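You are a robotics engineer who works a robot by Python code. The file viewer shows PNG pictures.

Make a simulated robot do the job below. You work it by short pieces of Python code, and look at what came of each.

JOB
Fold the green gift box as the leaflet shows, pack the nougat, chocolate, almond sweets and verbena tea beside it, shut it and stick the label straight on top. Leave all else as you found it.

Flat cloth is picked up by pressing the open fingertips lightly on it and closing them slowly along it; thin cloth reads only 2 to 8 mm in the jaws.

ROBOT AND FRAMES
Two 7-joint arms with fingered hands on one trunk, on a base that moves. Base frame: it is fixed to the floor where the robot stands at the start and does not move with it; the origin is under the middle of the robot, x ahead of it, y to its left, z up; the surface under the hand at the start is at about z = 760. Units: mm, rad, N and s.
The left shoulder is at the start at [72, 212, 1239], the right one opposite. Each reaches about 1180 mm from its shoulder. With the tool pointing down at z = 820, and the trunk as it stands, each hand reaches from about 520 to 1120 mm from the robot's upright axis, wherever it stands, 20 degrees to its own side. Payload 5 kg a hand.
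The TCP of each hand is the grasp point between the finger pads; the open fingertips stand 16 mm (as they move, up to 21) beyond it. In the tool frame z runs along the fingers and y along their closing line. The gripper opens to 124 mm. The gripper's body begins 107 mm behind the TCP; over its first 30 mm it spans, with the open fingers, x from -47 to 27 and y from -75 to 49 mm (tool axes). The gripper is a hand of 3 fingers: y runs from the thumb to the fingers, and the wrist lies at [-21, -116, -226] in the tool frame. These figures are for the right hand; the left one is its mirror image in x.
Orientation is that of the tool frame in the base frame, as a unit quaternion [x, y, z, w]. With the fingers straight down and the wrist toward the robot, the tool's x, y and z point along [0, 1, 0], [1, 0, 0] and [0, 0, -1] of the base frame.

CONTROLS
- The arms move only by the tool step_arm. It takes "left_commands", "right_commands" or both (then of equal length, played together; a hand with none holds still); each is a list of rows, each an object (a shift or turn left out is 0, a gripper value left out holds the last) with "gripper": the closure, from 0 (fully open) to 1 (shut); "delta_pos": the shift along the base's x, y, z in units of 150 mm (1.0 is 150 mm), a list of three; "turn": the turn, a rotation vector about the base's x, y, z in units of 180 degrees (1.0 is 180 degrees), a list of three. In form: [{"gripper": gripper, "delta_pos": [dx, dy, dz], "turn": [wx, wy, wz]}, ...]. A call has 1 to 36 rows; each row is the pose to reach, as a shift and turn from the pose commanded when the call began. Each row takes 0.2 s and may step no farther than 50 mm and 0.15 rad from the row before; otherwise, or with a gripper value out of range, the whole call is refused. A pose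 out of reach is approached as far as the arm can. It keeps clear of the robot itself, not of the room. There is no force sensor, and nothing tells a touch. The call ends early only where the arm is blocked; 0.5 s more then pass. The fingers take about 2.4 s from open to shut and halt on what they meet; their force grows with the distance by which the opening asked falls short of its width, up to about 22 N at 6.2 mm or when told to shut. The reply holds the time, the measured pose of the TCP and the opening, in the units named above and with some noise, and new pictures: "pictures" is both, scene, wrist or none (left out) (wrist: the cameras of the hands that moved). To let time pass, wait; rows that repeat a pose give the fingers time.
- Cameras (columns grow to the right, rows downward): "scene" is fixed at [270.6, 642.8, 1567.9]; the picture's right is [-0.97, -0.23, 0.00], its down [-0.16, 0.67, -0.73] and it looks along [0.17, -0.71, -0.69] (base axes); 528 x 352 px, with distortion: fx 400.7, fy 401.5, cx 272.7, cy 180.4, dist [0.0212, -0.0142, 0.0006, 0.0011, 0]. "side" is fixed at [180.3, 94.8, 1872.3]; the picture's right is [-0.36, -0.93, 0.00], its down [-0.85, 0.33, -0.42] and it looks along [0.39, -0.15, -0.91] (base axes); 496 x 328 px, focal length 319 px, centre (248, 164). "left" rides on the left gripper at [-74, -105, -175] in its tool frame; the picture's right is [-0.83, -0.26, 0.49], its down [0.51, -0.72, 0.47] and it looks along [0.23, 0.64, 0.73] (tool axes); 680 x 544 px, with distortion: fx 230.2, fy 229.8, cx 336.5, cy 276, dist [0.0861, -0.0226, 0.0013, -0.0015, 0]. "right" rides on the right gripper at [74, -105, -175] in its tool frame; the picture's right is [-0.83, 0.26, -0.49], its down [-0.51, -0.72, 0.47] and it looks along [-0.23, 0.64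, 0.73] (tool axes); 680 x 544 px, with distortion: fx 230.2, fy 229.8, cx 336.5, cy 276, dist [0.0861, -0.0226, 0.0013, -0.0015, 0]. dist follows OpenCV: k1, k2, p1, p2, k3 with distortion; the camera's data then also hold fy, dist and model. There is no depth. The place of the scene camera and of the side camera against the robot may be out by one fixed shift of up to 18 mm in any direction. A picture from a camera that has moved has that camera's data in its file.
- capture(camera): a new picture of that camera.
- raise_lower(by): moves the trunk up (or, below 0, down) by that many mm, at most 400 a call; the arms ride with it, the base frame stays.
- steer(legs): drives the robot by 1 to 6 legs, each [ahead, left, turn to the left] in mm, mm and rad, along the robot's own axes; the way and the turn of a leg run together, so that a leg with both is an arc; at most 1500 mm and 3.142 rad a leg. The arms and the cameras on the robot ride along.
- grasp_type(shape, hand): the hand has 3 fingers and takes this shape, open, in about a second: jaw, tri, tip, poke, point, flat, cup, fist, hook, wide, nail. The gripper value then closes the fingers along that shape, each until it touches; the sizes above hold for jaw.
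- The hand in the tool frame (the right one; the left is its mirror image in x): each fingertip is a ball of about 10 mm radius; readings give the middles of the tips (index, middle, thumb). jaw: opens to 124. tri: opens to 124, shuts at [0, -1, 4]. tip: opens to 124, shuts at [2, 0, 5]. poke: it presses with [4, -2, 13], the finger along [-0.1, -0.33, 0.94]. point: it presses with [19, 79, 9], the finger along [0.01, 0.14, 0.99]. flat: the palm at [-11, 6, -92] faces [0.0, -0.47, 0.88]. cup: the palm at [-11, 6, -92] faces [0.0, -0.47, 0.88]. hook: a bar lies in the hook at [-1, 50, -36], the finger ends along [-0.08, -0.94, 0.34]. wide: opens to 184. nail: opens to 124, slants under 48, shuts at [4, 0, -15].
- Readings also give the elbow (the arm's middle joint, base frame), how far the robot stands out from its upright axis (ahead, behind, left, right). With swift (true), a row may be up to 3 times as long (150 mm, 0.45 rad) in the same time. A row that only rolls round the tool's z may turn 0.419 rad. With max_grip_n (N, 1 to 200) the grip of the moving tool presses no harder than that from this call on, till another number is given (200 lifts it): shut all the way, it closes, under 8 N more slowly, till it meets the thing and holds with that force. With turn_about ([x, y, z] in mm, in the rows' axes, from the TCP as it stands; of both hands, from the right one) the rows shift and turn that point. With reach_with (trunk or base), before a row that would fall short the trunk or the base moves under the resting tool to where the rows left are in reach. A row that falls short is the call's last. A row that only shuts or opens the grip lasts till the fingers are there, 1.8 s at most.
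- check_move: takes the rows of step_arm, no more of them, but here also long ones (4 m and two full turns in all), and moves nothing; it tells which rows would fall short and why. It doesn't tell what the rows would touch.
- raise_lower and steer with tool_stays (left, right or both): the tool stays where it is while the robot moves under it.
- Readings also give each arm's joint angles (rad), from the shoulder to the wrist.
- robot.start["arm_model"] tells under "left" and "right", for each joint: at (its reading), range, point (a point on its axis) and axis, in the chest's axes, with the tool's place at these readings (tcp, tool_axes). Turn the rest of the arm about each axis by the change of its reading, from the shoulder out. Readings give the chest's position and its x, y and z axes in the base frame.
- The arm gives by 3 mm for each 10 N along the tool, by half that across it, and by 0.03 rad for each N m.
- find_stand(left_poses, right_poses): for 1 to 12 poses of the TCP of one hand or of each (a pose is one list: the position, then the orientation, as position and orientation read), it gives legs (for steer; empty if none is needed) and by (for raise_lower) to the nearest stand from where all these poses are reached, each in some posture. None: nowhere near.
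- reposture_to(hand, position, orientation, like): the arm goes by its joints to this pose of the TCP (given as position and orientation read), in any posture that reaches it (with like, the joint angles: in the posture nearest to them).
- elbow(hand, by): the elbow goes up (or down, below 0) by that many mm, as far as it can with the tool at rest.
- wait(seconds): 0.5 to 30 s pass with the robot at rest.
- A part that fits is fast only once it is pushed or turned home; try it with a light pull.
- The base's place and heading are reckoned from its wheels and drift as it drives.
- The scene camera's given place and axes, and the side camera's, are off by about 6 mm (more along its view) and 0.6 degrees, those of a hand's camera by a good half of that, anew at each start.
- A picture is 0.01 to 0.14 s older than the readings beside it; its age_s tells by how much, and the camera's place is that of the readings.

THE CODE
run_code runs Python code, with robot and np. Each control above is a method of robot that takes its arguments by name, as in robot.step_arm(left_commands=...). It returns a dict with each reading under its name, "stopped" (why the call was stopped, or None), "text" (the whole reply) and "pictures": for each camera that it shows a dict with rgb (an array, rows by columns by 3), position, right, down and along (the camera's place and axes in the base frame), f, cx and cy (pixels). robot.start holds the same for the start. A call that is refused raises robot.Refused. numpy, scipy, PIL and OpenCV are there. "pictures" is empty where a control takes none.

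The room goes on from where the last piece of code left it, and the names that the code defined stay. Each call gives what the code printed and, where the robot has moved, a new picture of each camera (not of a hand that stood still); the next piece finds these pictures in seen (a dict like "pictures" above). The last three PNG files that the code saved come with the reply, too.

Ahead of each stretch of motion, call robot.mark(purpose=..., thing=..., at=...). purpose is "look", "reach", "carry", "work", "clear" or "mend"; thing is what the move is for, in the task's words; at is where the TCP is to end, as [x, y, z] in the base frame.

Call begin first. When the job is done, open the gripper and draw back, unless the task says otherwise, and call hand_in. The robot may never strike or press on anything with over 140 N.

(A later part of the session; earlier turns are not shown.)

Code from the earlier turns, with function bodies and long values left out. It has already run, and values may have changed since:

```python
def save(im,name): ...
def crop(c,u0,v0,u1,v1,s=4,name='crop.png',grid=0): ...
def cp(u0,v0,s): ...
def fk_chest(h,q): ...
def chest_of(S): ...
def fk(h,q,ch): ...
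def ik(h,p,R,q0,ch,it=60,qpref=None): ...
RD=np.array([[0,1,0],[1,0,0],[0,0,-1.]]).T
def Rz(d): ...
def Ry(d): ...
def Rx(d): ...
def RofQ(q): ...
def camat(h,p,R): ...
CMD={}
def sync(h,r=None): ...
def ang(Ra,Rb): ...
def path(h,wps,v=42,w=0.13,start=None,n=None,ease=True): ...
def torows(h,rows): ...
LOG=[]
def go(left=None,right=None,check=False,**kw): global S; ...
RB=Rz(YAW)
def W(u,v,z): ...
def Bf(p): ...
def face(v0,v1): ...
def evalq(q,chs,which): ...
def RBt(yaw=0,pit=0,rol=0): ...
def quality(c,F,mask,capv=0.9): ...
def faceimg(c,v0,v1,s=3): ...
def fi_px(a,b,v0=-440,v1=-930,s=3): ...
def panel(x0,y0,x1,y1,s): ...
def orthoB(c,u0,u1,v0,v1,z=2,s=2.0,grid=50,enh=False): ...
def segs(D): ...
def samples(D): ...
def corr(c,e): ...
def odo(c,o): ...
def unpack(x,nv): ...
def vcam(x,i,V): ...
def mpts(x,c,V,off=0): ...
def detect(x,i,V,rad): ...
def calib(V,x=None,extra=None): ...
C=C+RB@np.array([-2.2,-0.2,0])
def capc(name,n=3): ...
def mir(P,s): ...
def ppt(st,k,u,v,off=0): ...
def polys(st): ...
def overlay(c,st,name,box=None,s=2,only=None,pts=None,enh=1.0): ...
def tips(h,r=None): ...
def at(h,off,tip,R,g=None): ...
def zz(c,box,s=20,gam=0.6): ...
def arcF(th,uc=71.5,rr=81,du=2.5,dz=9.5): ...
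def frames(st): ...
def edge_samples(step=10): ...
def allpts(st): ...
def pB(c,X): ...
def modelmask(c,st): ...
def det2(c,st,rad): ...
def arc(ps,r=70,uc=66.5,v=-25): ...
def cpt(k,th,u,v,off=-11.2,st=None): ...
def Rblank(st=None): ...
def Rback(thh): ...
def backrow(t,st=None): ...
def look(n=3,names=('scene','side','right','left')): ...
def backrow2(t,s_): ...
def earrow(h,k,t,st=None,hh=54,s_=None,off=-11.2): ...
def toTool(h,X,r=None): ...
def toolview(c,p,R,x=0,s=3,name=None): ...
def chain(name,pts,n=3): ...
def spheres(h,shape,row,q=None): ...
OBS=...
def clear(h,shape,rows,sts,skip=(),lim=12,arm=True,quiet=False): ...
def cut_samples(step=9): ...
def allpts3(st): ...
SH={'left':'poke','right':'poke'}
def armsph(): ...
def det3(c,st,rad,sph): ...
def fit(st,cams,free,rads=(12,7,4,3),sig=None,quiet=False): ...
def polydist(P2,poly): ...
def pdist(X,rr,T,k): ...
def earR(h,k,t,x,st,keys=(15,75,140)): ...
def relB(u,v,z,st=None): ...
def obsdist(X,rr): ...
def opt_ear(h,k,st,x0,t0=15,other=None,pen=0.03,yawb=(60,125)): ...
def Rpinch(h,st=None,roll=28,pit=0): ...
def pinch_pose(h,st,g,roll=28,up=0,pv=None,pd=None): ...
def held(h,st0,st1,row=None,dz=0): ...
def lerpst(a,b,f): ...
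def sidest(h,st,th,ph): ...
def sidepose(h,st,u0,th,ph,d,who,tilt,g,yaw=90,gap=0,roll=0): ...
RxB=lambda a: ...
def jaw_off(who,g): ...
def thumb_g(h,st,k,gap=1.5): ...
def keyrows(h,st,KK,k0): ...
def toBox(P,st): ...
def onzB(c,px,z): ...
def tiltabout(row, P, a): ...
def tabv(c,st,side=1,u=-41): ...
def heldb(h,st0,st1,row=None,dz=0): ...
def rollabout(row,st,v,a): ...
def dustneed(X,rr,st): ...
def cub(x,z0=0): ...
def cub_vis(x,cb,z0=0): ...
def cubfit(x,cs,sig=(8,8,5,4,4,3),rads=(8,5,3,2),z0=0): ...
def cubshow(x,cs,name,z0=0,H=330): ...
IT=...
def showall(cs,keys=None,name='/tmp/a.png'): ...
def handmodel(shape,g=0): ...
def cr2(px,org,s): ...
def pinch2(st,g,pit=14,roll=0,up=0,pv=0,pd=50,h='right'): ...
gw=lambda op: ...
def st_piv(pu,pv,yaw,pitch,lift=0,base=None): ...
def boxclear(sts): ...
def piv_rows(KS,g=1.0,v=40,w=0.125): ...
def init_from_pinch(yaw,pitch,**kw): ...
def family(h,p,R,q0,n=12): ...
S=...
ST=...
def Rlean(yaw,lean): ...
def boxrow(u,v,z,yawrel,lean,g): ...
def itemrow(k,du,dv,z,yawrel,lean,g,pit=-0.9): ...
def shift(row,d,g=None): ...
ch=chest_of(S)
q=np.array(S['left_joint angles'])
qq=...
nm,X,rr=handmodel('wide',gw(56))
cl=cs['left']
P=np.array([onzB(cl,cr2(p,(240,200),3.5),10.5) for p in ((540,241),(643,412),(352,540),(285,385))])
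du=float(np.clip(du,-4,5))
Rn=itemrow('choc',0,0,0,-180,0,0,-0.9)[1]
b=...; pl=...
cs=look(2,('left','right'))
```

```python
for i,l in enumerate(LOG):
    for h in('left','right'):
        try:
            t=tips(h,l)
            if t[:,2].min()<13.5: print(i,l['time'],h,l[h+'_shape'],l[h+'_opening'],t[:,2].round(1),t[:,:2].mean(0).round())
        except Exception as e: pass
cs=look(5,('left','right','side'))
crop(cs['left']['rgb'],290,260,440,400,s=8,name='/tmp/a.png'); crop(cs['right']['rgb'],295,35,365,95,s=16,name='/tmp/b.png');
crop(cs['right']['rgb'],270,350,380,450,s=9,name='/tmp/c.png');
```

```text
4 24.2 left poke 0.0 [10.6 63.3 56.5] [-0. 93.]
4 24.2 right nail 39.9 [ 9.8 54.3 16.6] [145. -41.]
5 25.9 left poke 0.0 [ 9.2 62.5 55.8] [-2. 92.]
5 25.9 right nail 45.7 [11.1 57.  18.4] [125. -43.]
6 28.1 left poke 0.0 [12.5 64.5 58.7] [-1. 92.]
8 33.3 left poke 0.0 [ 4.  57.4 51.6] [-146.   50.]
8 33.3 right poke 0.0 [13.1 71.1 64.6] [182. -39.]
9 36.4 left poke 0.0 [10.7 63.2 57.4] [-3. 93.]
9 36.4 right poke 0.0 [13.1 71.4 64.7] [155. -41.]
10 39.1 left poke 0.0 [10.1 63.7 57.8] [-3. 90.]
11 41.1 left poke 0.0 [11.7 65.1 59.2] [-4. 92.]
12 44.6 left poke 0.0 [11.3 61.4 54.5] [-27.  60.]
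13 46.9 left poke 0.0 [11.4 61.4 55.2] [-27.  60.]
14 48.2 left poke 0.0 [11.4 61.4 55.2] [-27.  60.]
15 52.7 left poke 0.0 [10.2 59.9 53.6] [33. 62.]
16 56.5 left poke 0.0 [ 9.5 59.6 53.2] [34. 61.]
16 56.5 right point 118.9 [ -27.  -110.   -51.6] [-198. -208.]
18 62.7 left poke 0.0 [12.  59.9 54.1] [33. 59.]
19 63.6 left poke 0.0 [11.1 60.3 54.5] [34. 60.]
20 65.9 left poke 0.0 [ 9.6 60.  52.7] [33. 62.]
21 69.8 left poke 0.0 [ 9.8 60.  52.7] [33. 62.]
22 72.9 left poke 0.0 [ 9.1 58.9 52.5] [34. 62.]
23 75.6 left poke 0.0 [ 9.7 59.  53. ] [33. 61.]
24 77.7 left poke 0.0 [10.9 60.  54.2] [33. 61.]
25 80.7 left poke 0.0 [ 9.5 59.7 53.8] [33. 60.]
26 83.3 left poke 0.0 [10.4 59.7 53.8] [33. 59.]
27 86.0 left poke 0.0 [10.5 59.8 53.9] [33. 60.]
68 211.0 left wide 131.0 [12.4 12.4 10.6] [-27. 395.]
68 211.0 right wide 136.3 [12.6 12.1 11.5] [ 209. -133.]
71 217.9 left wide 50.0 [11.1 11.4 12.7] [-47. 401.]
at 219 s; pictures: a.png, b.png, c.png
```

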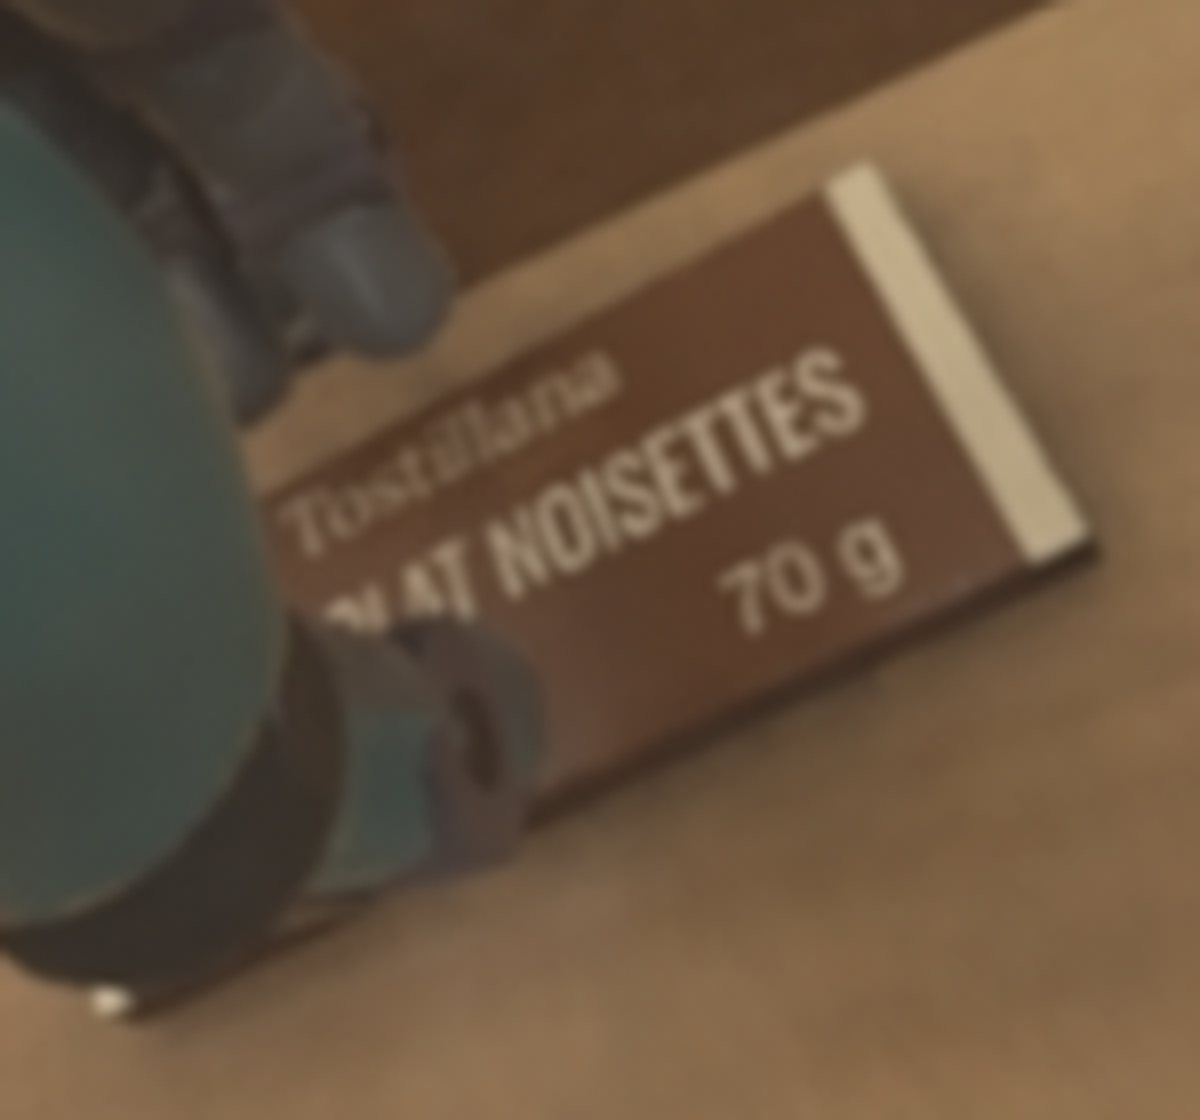

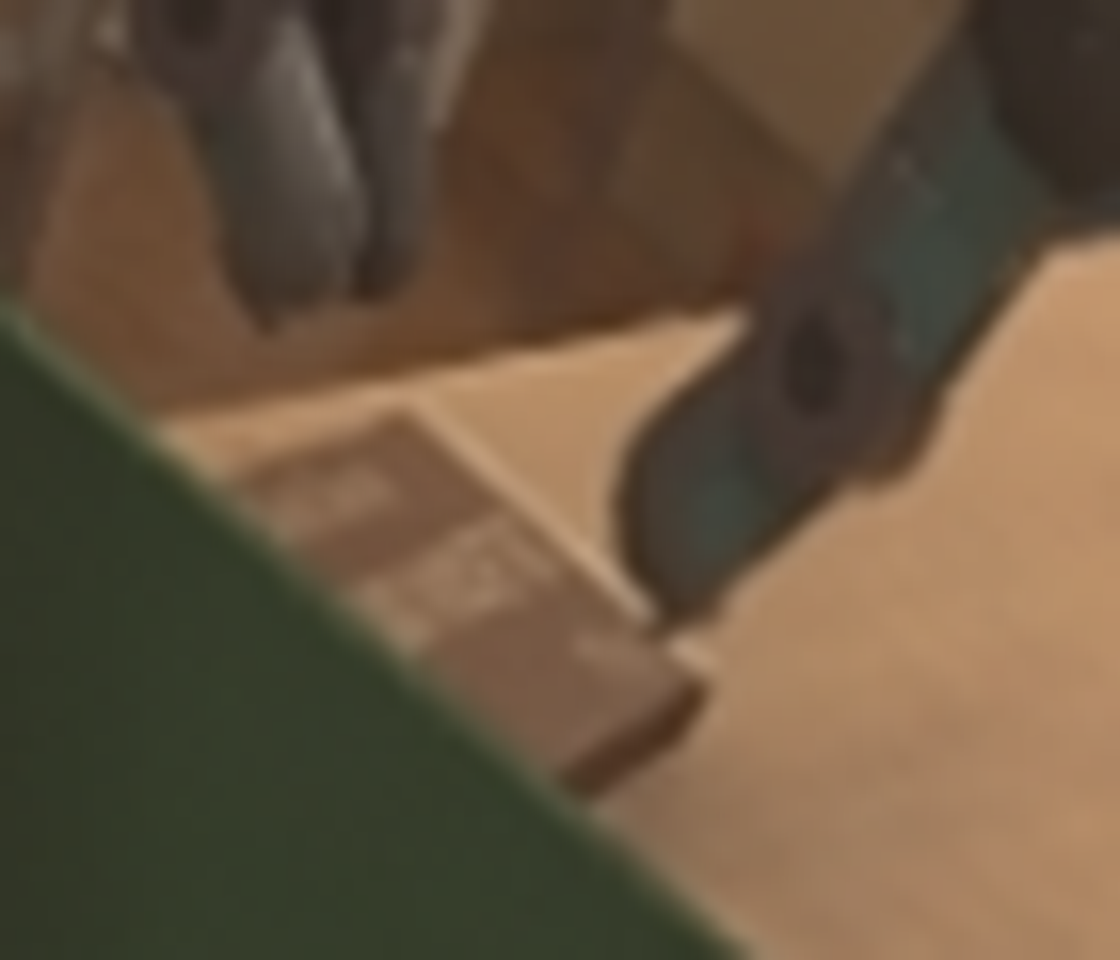

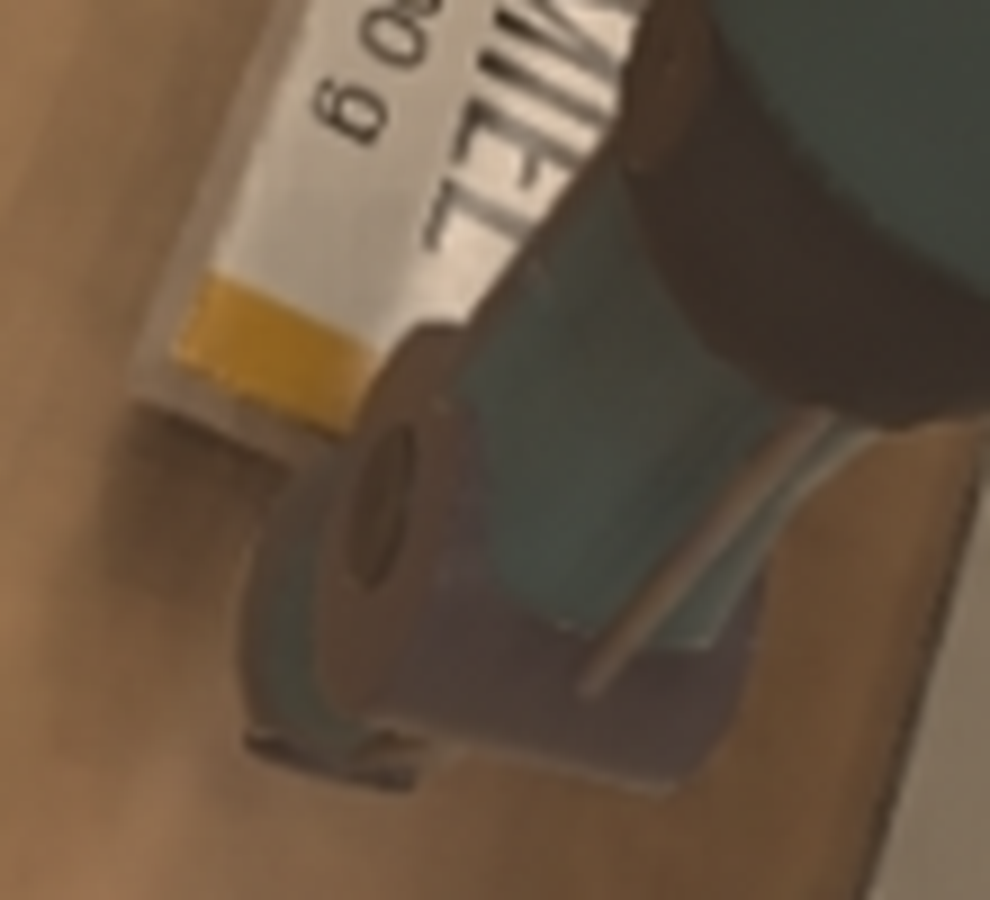

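```python
cl=cs['left']
P=np.array([onzB(cl,cr2(p,(290,260),8),8.5) for p in ((868,160),(1090,530),(100,1010))]); print(P.round(1),(P[0]+P[2])/2, np.degrees(np.arctan2(P[2][0]-P[1][0],P[1][1]-P[2][1])))
c_=(P[0]+P[2])/2; yw=np.degrees(np.arctan2(P[2][0]-P[1][0],P[1][1]-P[2][1]))
IT['choc']=np.array([c_[0],c_[1],yw,56,134,8.5]); OBS['choc']=(c_[0],c_[1],yw,28,67,8.5)
pl=[itemrow('choc',3,1,38,-180,0,gw(60),-1.2),itemrow('choc',3,1,31,-180,0,gw(72),-1.2),itemrow('choc',2.5,1,20,-180,0,gw(72),-1.2),itemrow('choc',2.5,1,12,-180,0,gw(72),-1.2)]
clear('left','wide',pl,ST,lim=9)
robot.mark(purpose='mend',thing='chocolate',at=pl[-1][0].tolist())
r=go(left=pl); print(tips('left').round(1),S['left_fingertips'])
cs=look(3,('left','right'))
crop(cs['left']['rgb'],290,260,440,400,s=6,name='/tmp/a.png'); crop(cs['right']['rgb'],295,35,365,95,s=12,name='/tmp/b.png');
```

```text
[[-68.5 469.    8.5]
 [-12.9 470.9   8.5]
 [ -9.7 335.8   8.5]] [-39.1 402.4   8.5] 1.3852321580499587
left [(-2.8, 3, 'ttip', 'table'), (-2.0, 3, 'mtip', 'table'), (-1.5, 3, 'itip', 'table'), (5.0, 3, 'itip', 'choc'), (5.4, 3, 'middle', 'table'), (5.6, 3, 'mtip', 'choc'), (7.3, 3, 'middle', 'choc')]
left at [279.8, 505.5, 776.2] err [-3.1  0.2  4.2] rot err 0.016 open 70.4 q [1.607, 1.086, -1.508, 1.71, 1.721, -1.799, -2.471]
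[[-86.3 413.1  11.2]
 [-83.7 387.8  11.7]
 [  7.6 405.6  12. ]] [[-9.5, 46.6, 5.3], [15.9, 44.6, 4.7], [0.3, -47.1, 3.9]]
at 220 s; pictures: scene, left, side, a.png, b.png
```

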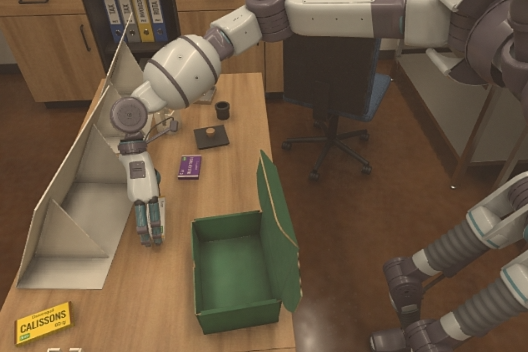

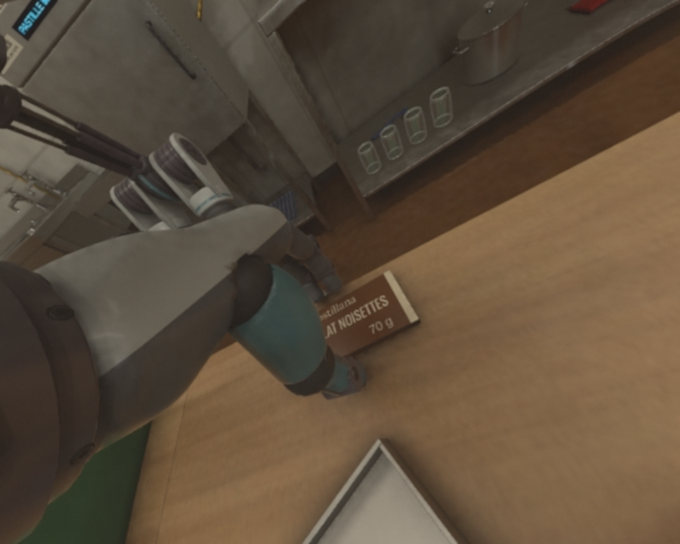

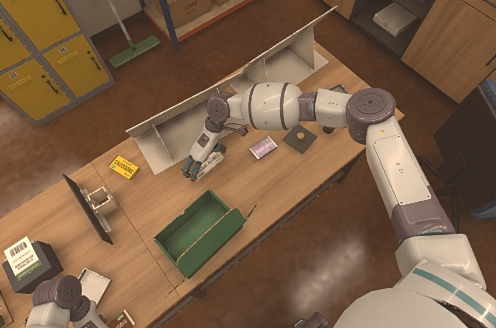

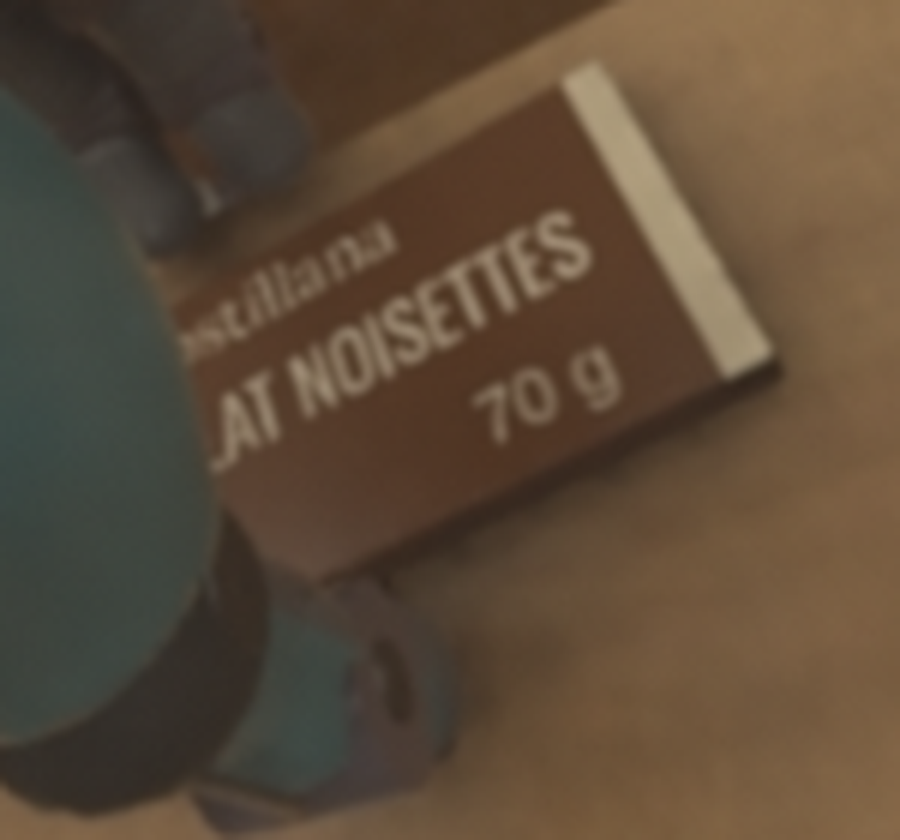

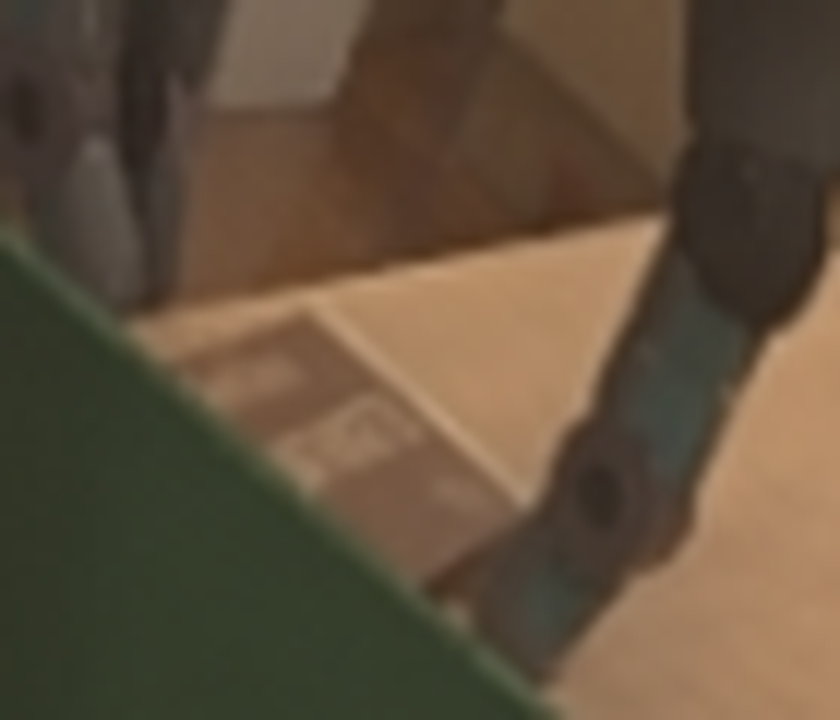

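```python
for i,l in enumerate(LOG):
    for h in('left','right'):
        if l.get(h+'_shape') in('nail','tip'): print(i,l['time'],h,l[h+'_shape'],l[h+'_opening'],l[h+'_fingertips'],np.round(Bf(np.array(l[h+'_position'])),1))
print([k for k in robot.start.keys()])
import glob; print(sorted(glob.glob('/tmp/*.png'))[:60])
```

```text
3 21.9 right nail 40.1 [[3.9, 28.9, -14.7], [-13.2, -4.5, -57.2], [2.4, -31.0, -17.0]] [140.3 -40.5  68.9]
4 24.2 right nail 39.9 [[4.1, 29.0, -15.4], [-13.2, -4.5, -57.2], [2.4, -31.0, -17.0]] [144.4 -39.1  -3. ]
5 25.9 right nail 45.7 [[3.1, 32.0, -14.1], [-13.2, -4.5, -57.2], [2.4, -30.8, -16.2]] [123.9 -39.8  -0.3]
6 28.1 right nail 40.0 [[3.8, 28.8, -15.1], [-13.2, -4.5, -57.2], [2.4, -30.8, -16.2]] [122.3 -38.7  20.4]
7 30.2 right nail 40.0 [[3.8, 28.8, -15.1], [-13.2, -4.5, -57.2], [3.0, -30.4, -16.5]] [177.2 -39.2  44.4]
['stopped', 'text', 'time', 'left_position', 'left_orientation', 'left_opening', 'left_shape', 'left_fingertips', 'left_joint angles', 'left_elbow', 'right_position', 'right_orientation', 'right_opening', 'right_shape', 'right_fingertips', 'right_joint angles', 'right_elbow', 'trunk travel left (down, up)', 'robot x, y, heading', 'stands out', 'chest position', 'chest axes', 'pictures', 'arm_model']
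['/tmp/a.png', '/tmp/b.png', '/tmp/c.png', '/tmp/d.png', '/tmp/right.png', '/tmp/scene.png', '/tmp/side.png']
at 220 s; pictures: none, as the robot has not moved
```

```python
robot.mark(purpose='mend',thing='chocolate',at=itemrow('choc',3,-3,8,-180,0,0)[0].tolist())
r=go(left=[itemrow('choc',3,-3,28,-180,0,gw(84),-1.0)])
S=robot.grasp_type(shape='nail',hand='left'); SH['left']='nail'; CMD['left'][2]=0.0; print(S['left_opening'],S['left_fingertips'],S['stopped'])
gj=lambda op:1-op/124
pl=[itemrow('choc',3,-3,25,-180,0,gj(102),-1.0),itemrow('choc',3,-3,19,-180,0,gj(82),-1.0),itemrow('choc',3,-3,12,-180,0,gj(65),-1.0),itemrow('choc',3,-3,10,-180,0,gj(65),-1.0)]
r=go(left=pl); print(tips('left').round(1),S['left_fingertips'],S['right_opening'])
cs=look(3,('left','right'))
crop(cs['left']['rgb'],290,260,440,400,s=6,name='/tmp/a.png'); crop(cs['right']['rgb'],295,35,365,95,s=12,name='/tmp/b.png');
```

```text
left at [281.5, 502.5, 787.6] err [-3.3  0.8 -0.4] rot err 0.005 open 84.1 q [1.616, 1.087, -1.497, 1.721, 1.735, -1.822, -2.459]
123.6 [[0.4, 71.1, 3.2], [13.2, -4.3, -55.3], [-1.4, -72.0, 2.0]] None
left at [281.0, 501.6, 774.3] err [-3.8 -0.1  4.3] rot err 0.013 open 72.9 q [1.599, 1.08, -1.499, 1.71, 1.716, -1.798, -2.464]
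[[-84.3 399.4  11.6]
 [-34.7 387.3  69.5]
 [  7.3 401.7  14.2]] [[0.2, 44.7, 3.0], [13.2, -4.3, -55.3], [0.1, -46.9, -0.2]] 135.8
at 223 s; pictures: scene, left, side, a.png, b.png
```

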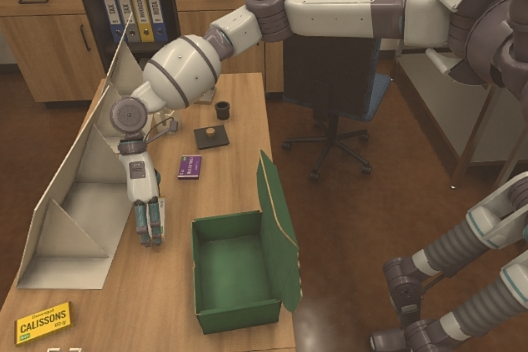

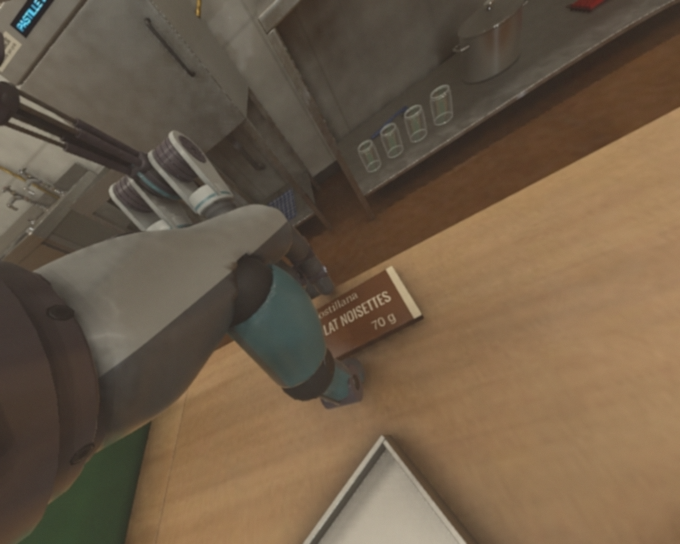

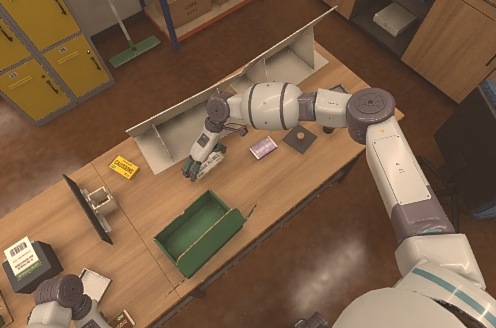

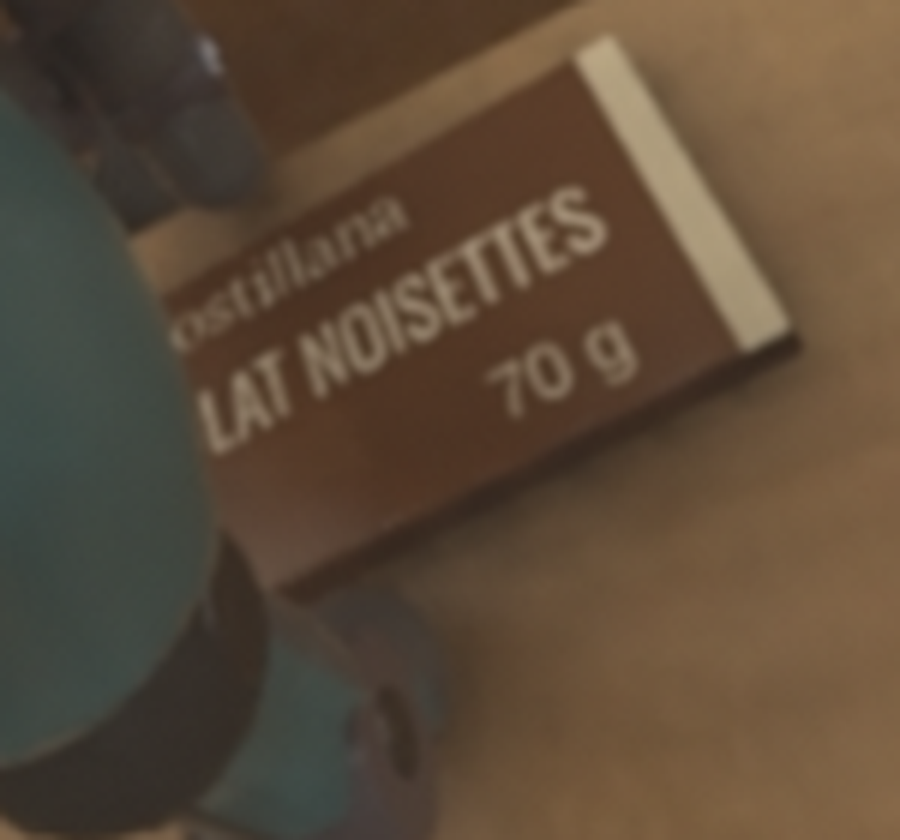

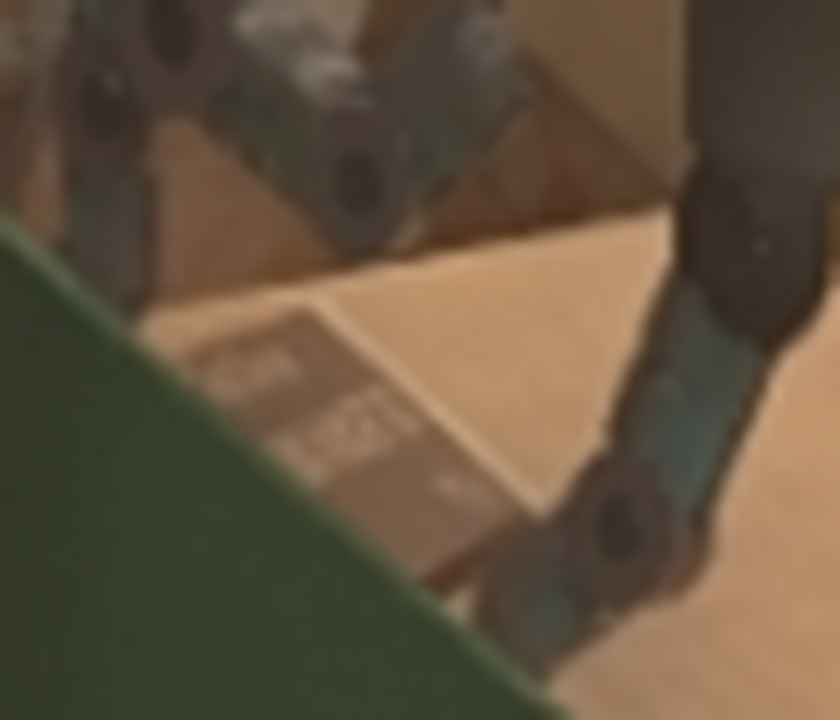

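```python
pl=[itemrow('choc',3.5,-1.5,16,-180,0,gj(65),-1.5),itemrow('choc',3.5,-1.5,15,-180,0,gj(60),-1.5),itemrow('choc',3.5,-1.5,13,-180,0,gj(60),-1.5)]
r=go(left=pl); print(tips('left').round(1),S['left_fingertips'],S['right_opening'])
cs=look(3,('left','right'))
crop(cs['left']['rgb'],290,260,440,400,s=6,name='/tmp/a.png'); crop(cs['right']['rgb'],295,35,365,95,s=12,name='/tmp/b.png');
```

```text
left at [281.3, 504.8, 774.5] err [-3.4  1.5  1.5] rot err 0.006 open 67.9 q [1.599, 1.075, -1.497, 1.698, 1.724, -1.813, -2.47]
[[-72.4 403.2  14.7]
 [-32.6 390.3  78.1]
 [ -0.8 404.5  13.3]] [[-0.5, 34.1, 0.6], [13.1, -3.9, -63.8], [0.0, -37.5, 0.4]] 135.7
at 224 s; pictures: scene, left, side, a.png, b.png
```

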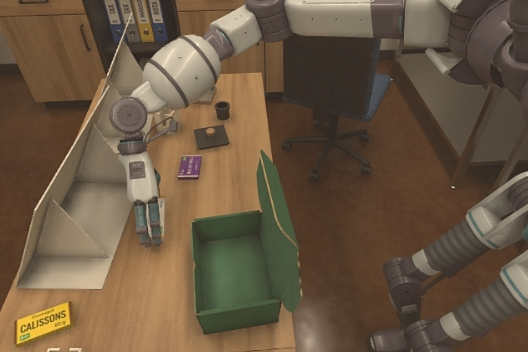

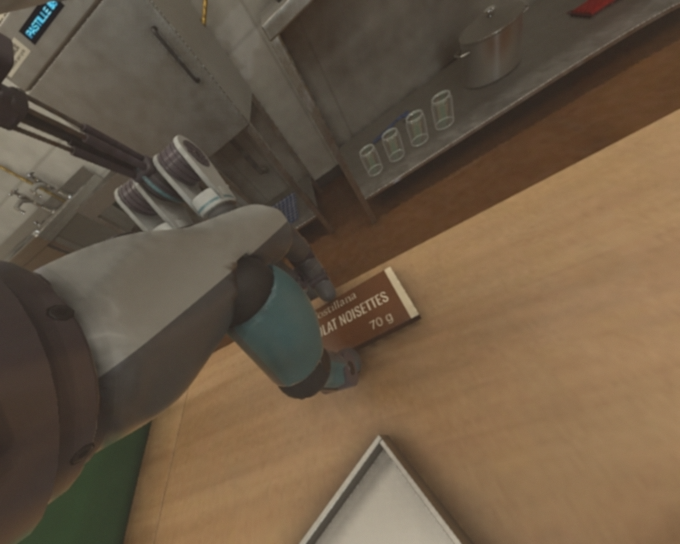

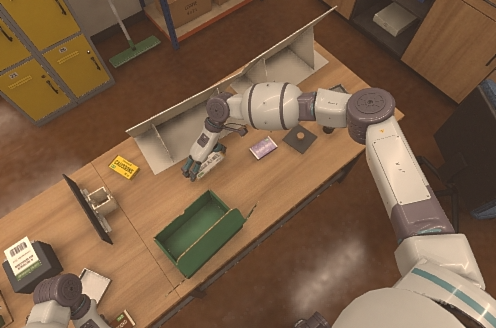

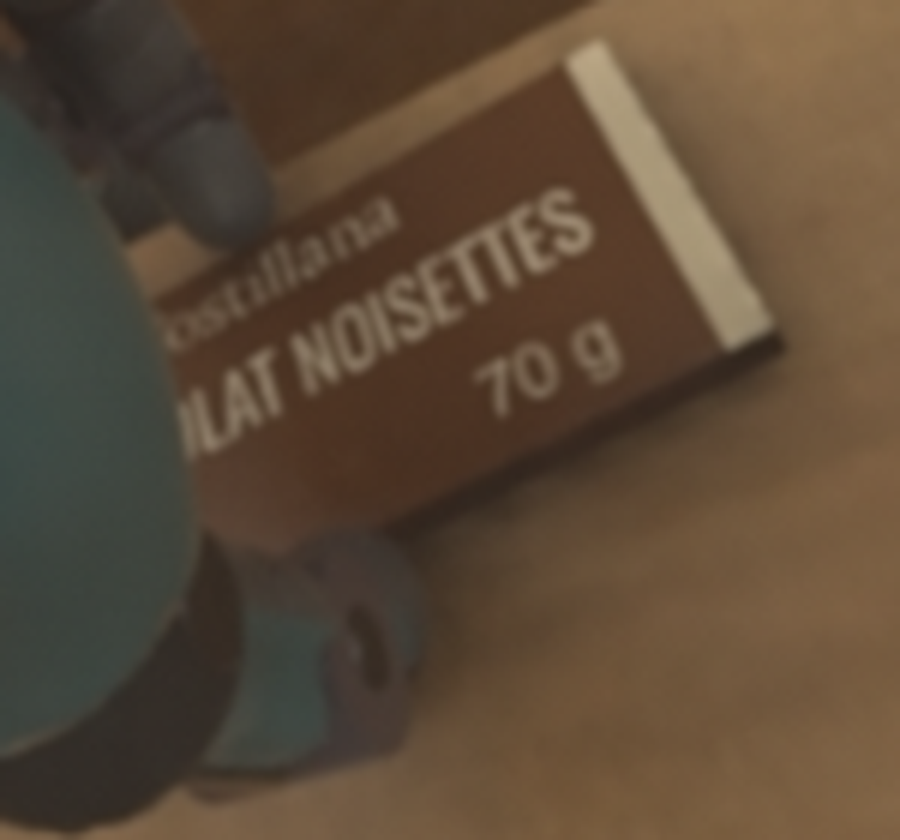

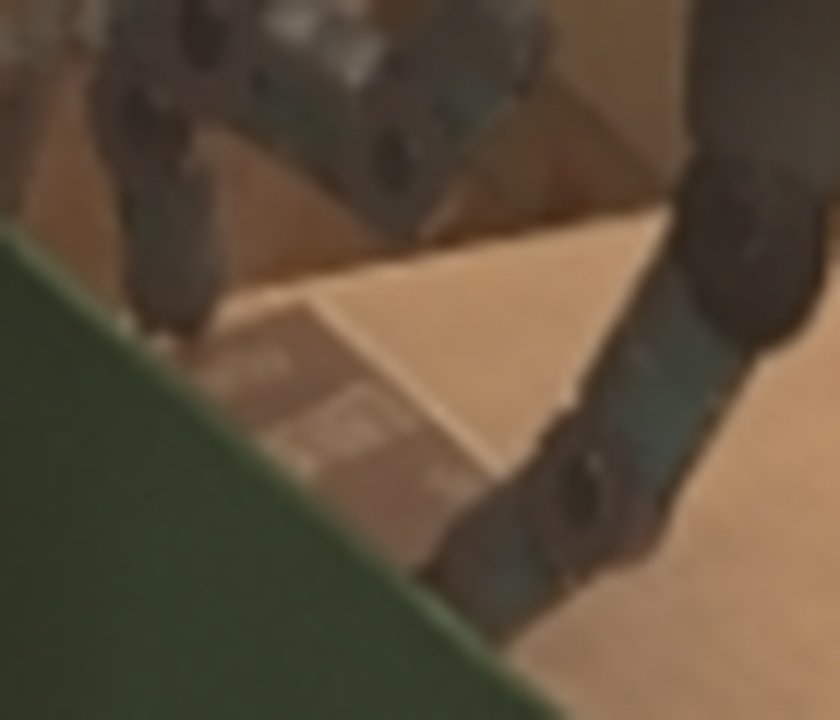

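```python
for i in range(3):
    r=robot.capture(camera='left'); print(r.get('time'),r.get('left_opening'),r.get('left_fingertips'),tips('left',r).round(1).tolist() if 'left_fingertips' in r else r.keys())
print(r['text'])
```

```text
None None None dict_keys(['stopped', 'text', 'taken', 'pictures'])
None None None dict_keys(['stopped', 'text', 'taken', 'pictures'])
None None None dict_keys(['stopped', 'text', 'taken', 'pictures'])
taken
at 224 s; pictures: none, as the robot has not moved
```

```python
S=robot.wait(seconds=0.5); print(S['left_opening'],S['left_fingertips'],tips('left').round(1),Bf(np.array(S['left_position'])),Bf(CMD['left'][0]))
cs=look(3,('left','right'))
crop(cs['left']['rgb'],290,260,440,400,s=6,name='/tmp/a.png'); crop(cs['right']['rgb'],295,35,365,95,s=12,name='/tmp/b.png');
```

```text
67.9 [[-0.6, 36.2, -0.6], [12.7, -3.9, -61.9], [-1.1, -38.3, 1.5]] [[-74.5 403.1  15.9]
 [-32.9 390.4  76.3]
 [ -0.1 405.4  12.4]] [-38.3 403.4  14.6] [-35.6 401.   13. ]
at 225 s; pictures: scene, side, a.png, b.png
```

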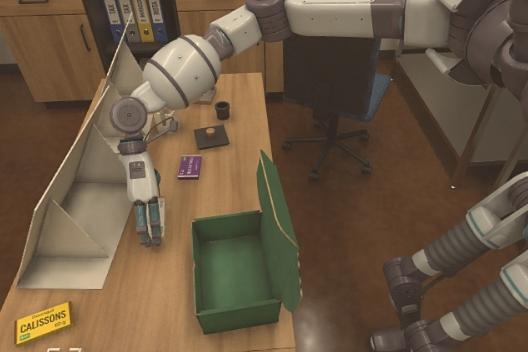

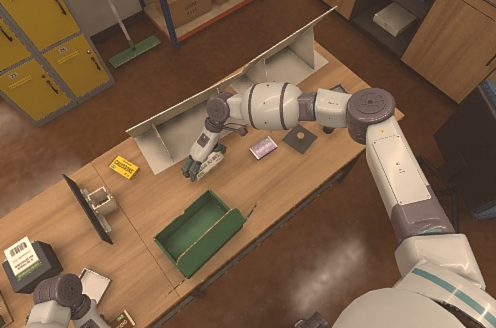

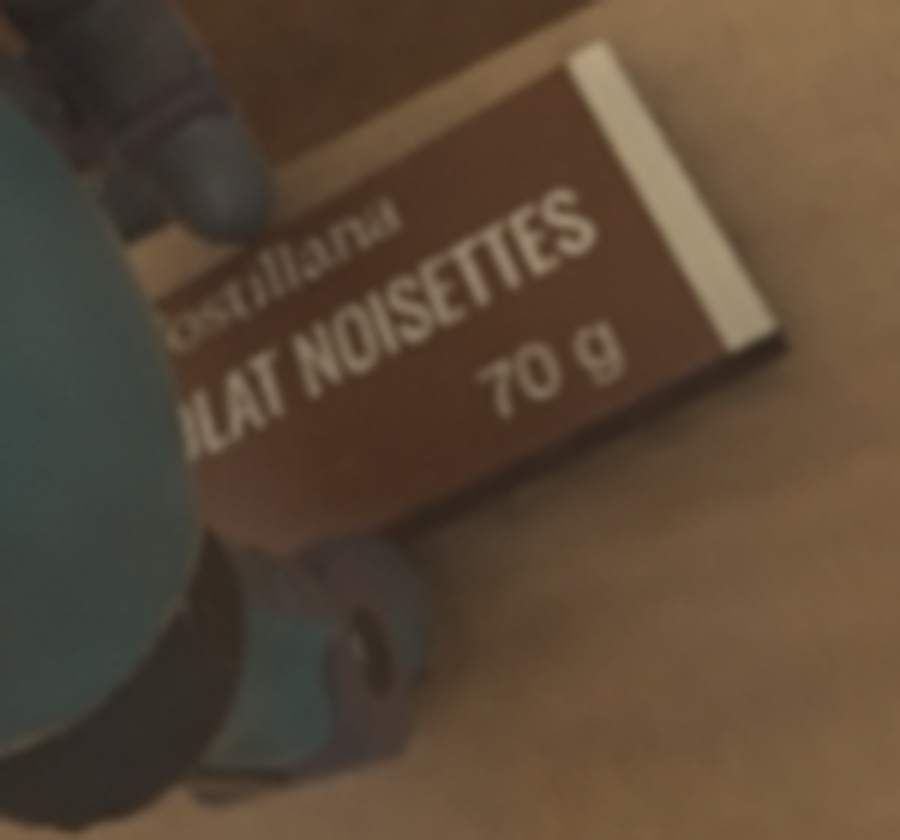

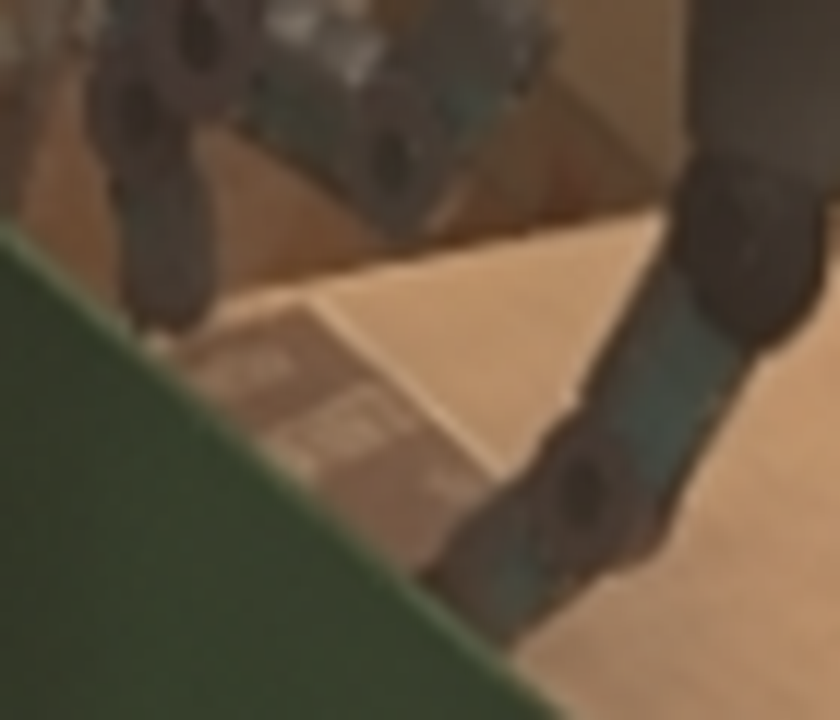

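```python
cl=cs['left']
E=np.array([onzB(cl,p,0) for p in (cr2((280,160),(290,260),6),cr2((585,0),(290,260),6),(560,168),(215,352))]); print(E.round(1))
g=CMD['right'][2]; pit=-0.9
def boxrow(u,v,z,yawrel,lean,g,pit=0): return [W(*relB(u,v,z)),RB@Rz(ST['yaw'])@Ry(lean)@Rz(yawrel)@Ry(pit)@RD,g]
a=CMD['right']
pr=path('right',[shift(a,(-12,14,66)),boxrow(120,-90,122,90,1,g,pit),boxrow(44,-8,116,90,2,g,pit),boxrow(32,0,76,90,2,g,pit),boxrow(10,0,36,90,2,g,pit),boxrow(2,0,18,90,2,g,pit)],v=30)
print(len(pr)); clear('right','wide',pr,ST,lim=22,skip=[('*','nougat')])
def heldclear(rows,half,ctr,st=None):
    T=frames(st or ST); pts=np.array([[i*half[0],j*half[1],k*half[2]] for i in(-1,0,1) for j in np.linspace(-1,1,7) for k in(-1,1)])+ctr; out={}
    for i,(p,R,g) in enumerate(rows):
        X=(pts@R.T+p-C)@RB
        for k in ('front','back','inL','inR','sideL','sideR','topL','topR','base','lid','dustL','dustR'):
            d=pdist(X,0,T,k).min()
            if d<20 and d<out.get(k,(99,))[0]: out[k]=(round(d,1),i)
    print('held',out)
heldclear(pr,(22,70,7),(-2,0,5)); go(right=pr,check=True);
```

```text
[[-88.9 407.6   0. ]
 [-86.6 469.2   0. ]
 [-82.1 621.2   0. ]
 [-93.3 225.6   0. ]]
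14
right [(4.0, 13, 'ttip', 'base'), (4.3, 13, 'mtip', 'base'), (6.1, 13, 'itip', 'base'), (6.3, 13, 'ttip', 'table'), (6.6, 13, 'mtip', 'table'), (8.4, 13, 'itip', 'table'), (11.9, 13, 'middle', 'base'), (14.2, 13, 'middle', 'table'), (16.0, 13, 'thumb', 'base'), (18.3, 13, 'thumb', 'table'), (19.6, 13, 'cam', 'dustR'), (21.3, 13, 'cam', 'lid'), (21.6, 10, 'mtip', 'front')]
held {'base': (np.float64(1.8), 13)}
every row is in reach
right fingertips at the last pose, as now bent (base frame): [[429.0, 230.0, 779.0], [450.0, 241.0, 777.0], [499.0, 92.0, 779.0]]
at 225 s; pictures: scene, side
```

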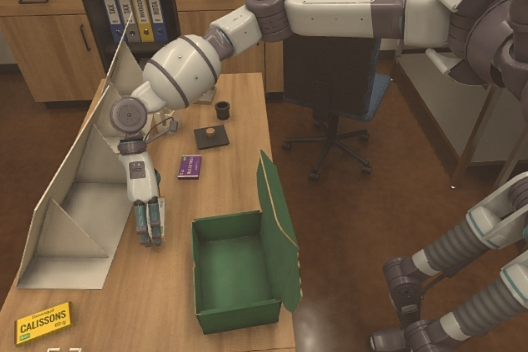

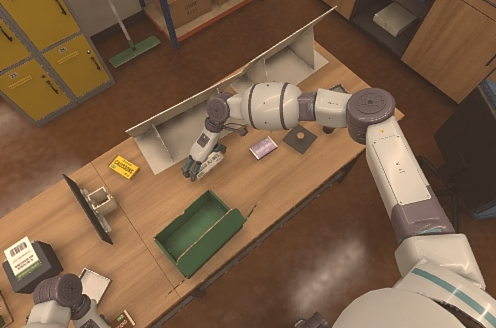

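```python
pr=path('right',[shift(a,(-12,14,66)),boxrow(120,-90,122,90,1,g,pit),boxrow(46,-8,116,90,2,g,pit),boxrow(32,0,76,90,2,g,pit),boxrow(11,0,36,90,2,g,pit),boxrow(4,0,15,90,2,g,pit)],v=30)
robot.mark(purpose='carry',thing='nougat',at=pr[-1][0].tolist())
r=go(right=pr); print(tips('right').round(1),Bf(np.array(S['right_elbow'])))
```

```text
right at [468.8, 164.3, 776.2] err [-2.9 -0.9  1.2] rot err 0.006 open 135.8 q [1.932, 0.625, -1.944, 1.81, 1.834, -0.606, -0.696]
[[  9.7  96.7  16.5]
 [ 33.2  96.2  15.7]
 [ 27.6 -58.   16.1]] [-103.1 -468.   416.9]
at 228 s; pictures: scene, right, side
```

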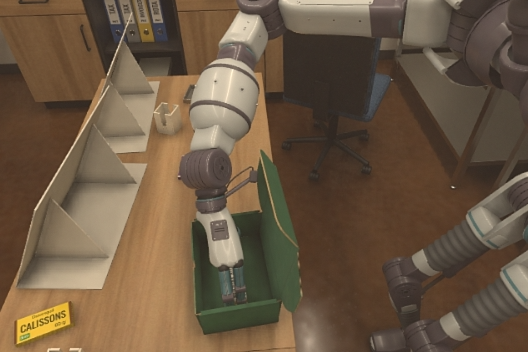

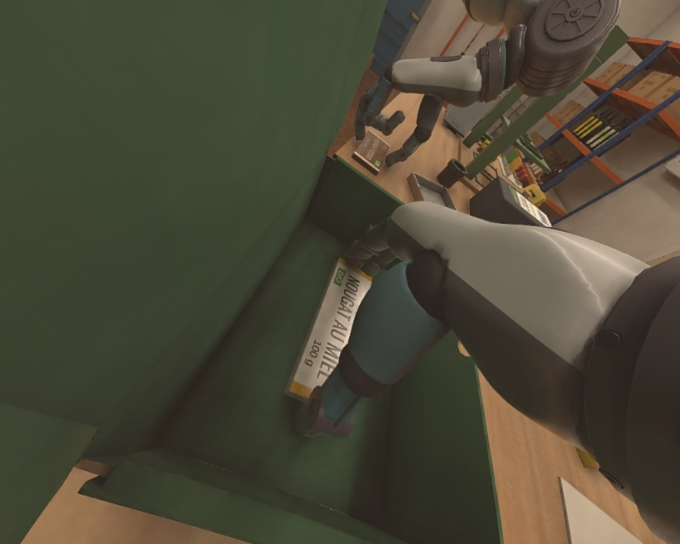

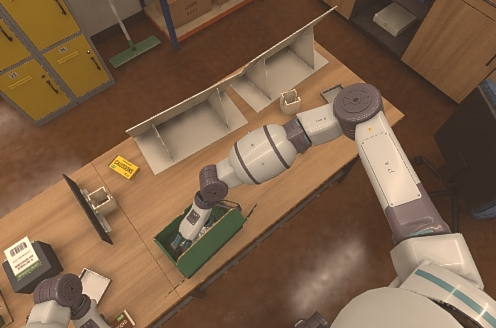

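```python
a=CMD['right']
robot.mark(purpose='clear',thing='nougat',at=a[0].tolist())
r=go(right=[shift(a,(0,0,-1.6)),shift(a,(0,0,-1.6),gw(153))]); print(tips('right').round(1),S['right_fingertips'])
a=CMD['right']; g=a[2]
IT['verbena']=np.array([133.5,-374.7,-4.5,56,94,12.]); OBS['verbena']=(133.5,-374.7,-4.5,28,47,14)
pr=path('right',[boxrow(12,0,40,90,2,g,pit),boxrow(34,0,78,90,2,gw(140),pit),boxrow(52,-10,120,88,2,gw(125),pit),(W(135,-150,135),RBt(55,0),gw(105)),(W(135,-300,95),RBt(12,0),gw(88)),itemrow('verbena',0,0,50,0,0,gw(80),-1)],v=40)
print(len(pr)); clear('right','wide',pr,ST,lim=22,skip=[('*','nougat')]); go(right=pr,check=True);
```

```text
right at [468.7, 165.2, 772.8] err [-3.  -0.  -0.6] rot err 0.004 open 153.5 q [1.93, 0.623, -1.946, 1.808, 1.833, -0.604, -0.696]
[[ 10.2 106.   20.2]
 [ 33.4 108.8  18. ]
 [ 30.3 -66.4  19. ]] [[7.6, 86.2, -5.9], [-15.8, 87.5, -4.4], [-1.5, -87.1, -7.5]]
17
right [(17.5, 0, 'mtip', 'inL'), (17.5, 0, 'ttip', 'inR'), (18.0, 0, 'itip', 'inL'), (18.2, 0, 'middle', 'inL'), (19.2, 0, 'ttip', 'earFR'), (19.7, 0, 'index', 'inL'), (20.4, 0, 'mtip', 'earFL'), (21.2, 0, 'middle', 'earFL'), (21.4, 0, 'itip', 'earFL')]
every row is in reach
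right fingertips at the last pose, as now bent (base frame): [[785.0, -139.0, 818.0], [792.0, -162.0, 817.0], [620.0, -194.0, 816.0]]
at 230 s; pictures: scene, right, side
```

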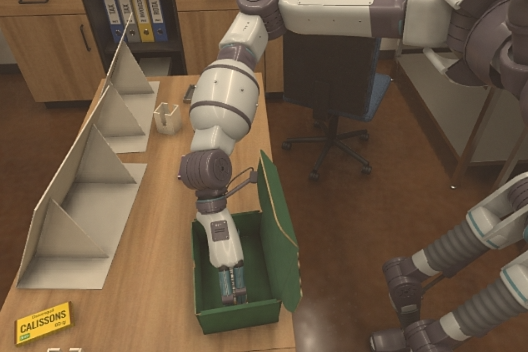

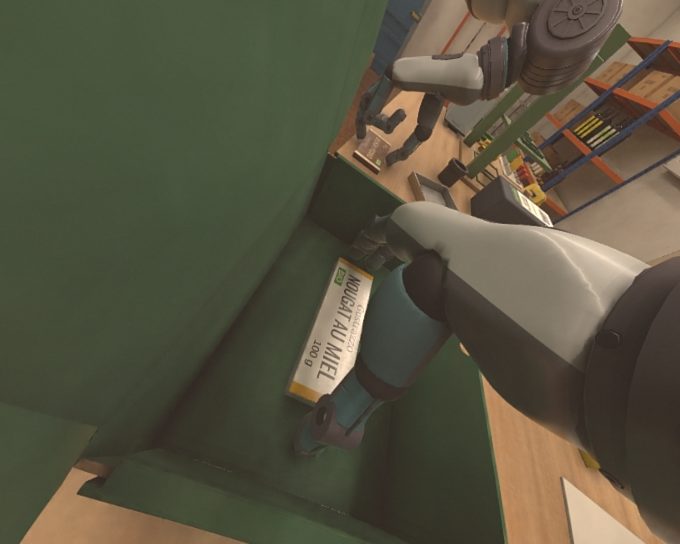

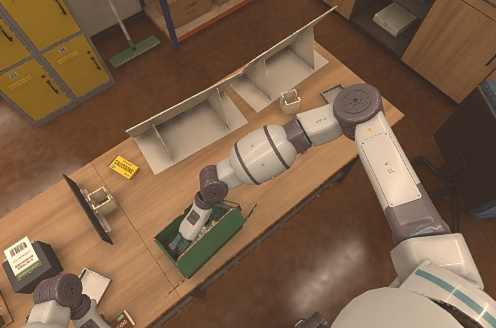

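```python
pl=[itemrow('choc',3.5,-1.5,15,-180,0,gj(76),-1.5),itemrow('choc',3.5,-1.5,18,-180,0,gj(90),-1.5),itemrow('choc',3.5,-1.5,24,-180,0,gj(100),0)]
robot.mark(purpose='reach',thing='verbena tea',at=pr[-1][0].tolist())
r=go(left=pl,right=pr)
if not r['stopped']:
    robot.mark(purpose='mend',thing='chocolate',at=pl[-1][0].tolist())
    S=robot.grasp_type(shape='jaw',hand='left'); SH['left']='jaw'; CMD['left'][2]=0.0; print(S['left_opening'],tips('left').round(1),S['stopped'])
cs=look(4)
save(np.hstack([np.clip(cs[k]['rgb'],0,255).astype(np.uint8) for k in ('left','right')]),'/tmp/c.png')
```

```text
left at [281.0, 503.9, 784.2] err [-3.7  0.6  0.2] rot err 0.002 open 101.4 q [1.63, 1.094, -1.52, 1.731, 1.73, -1.796, -2.461]
right at [703.5, -170.0, 809.5] err [-3.  -0.7 -0.5] rot err 0.005 open 78.2 q [2.049, 1.176, -2.042, 1.93, 0.689, -0.801, 1.288]
112.9 [[-110.3  409.6   20.3]
 [-101.8  386.    18.1]
 [  32.1  405.4   21.8]] None
at 239 s; pictures: scene, right, left, side, c.png
```

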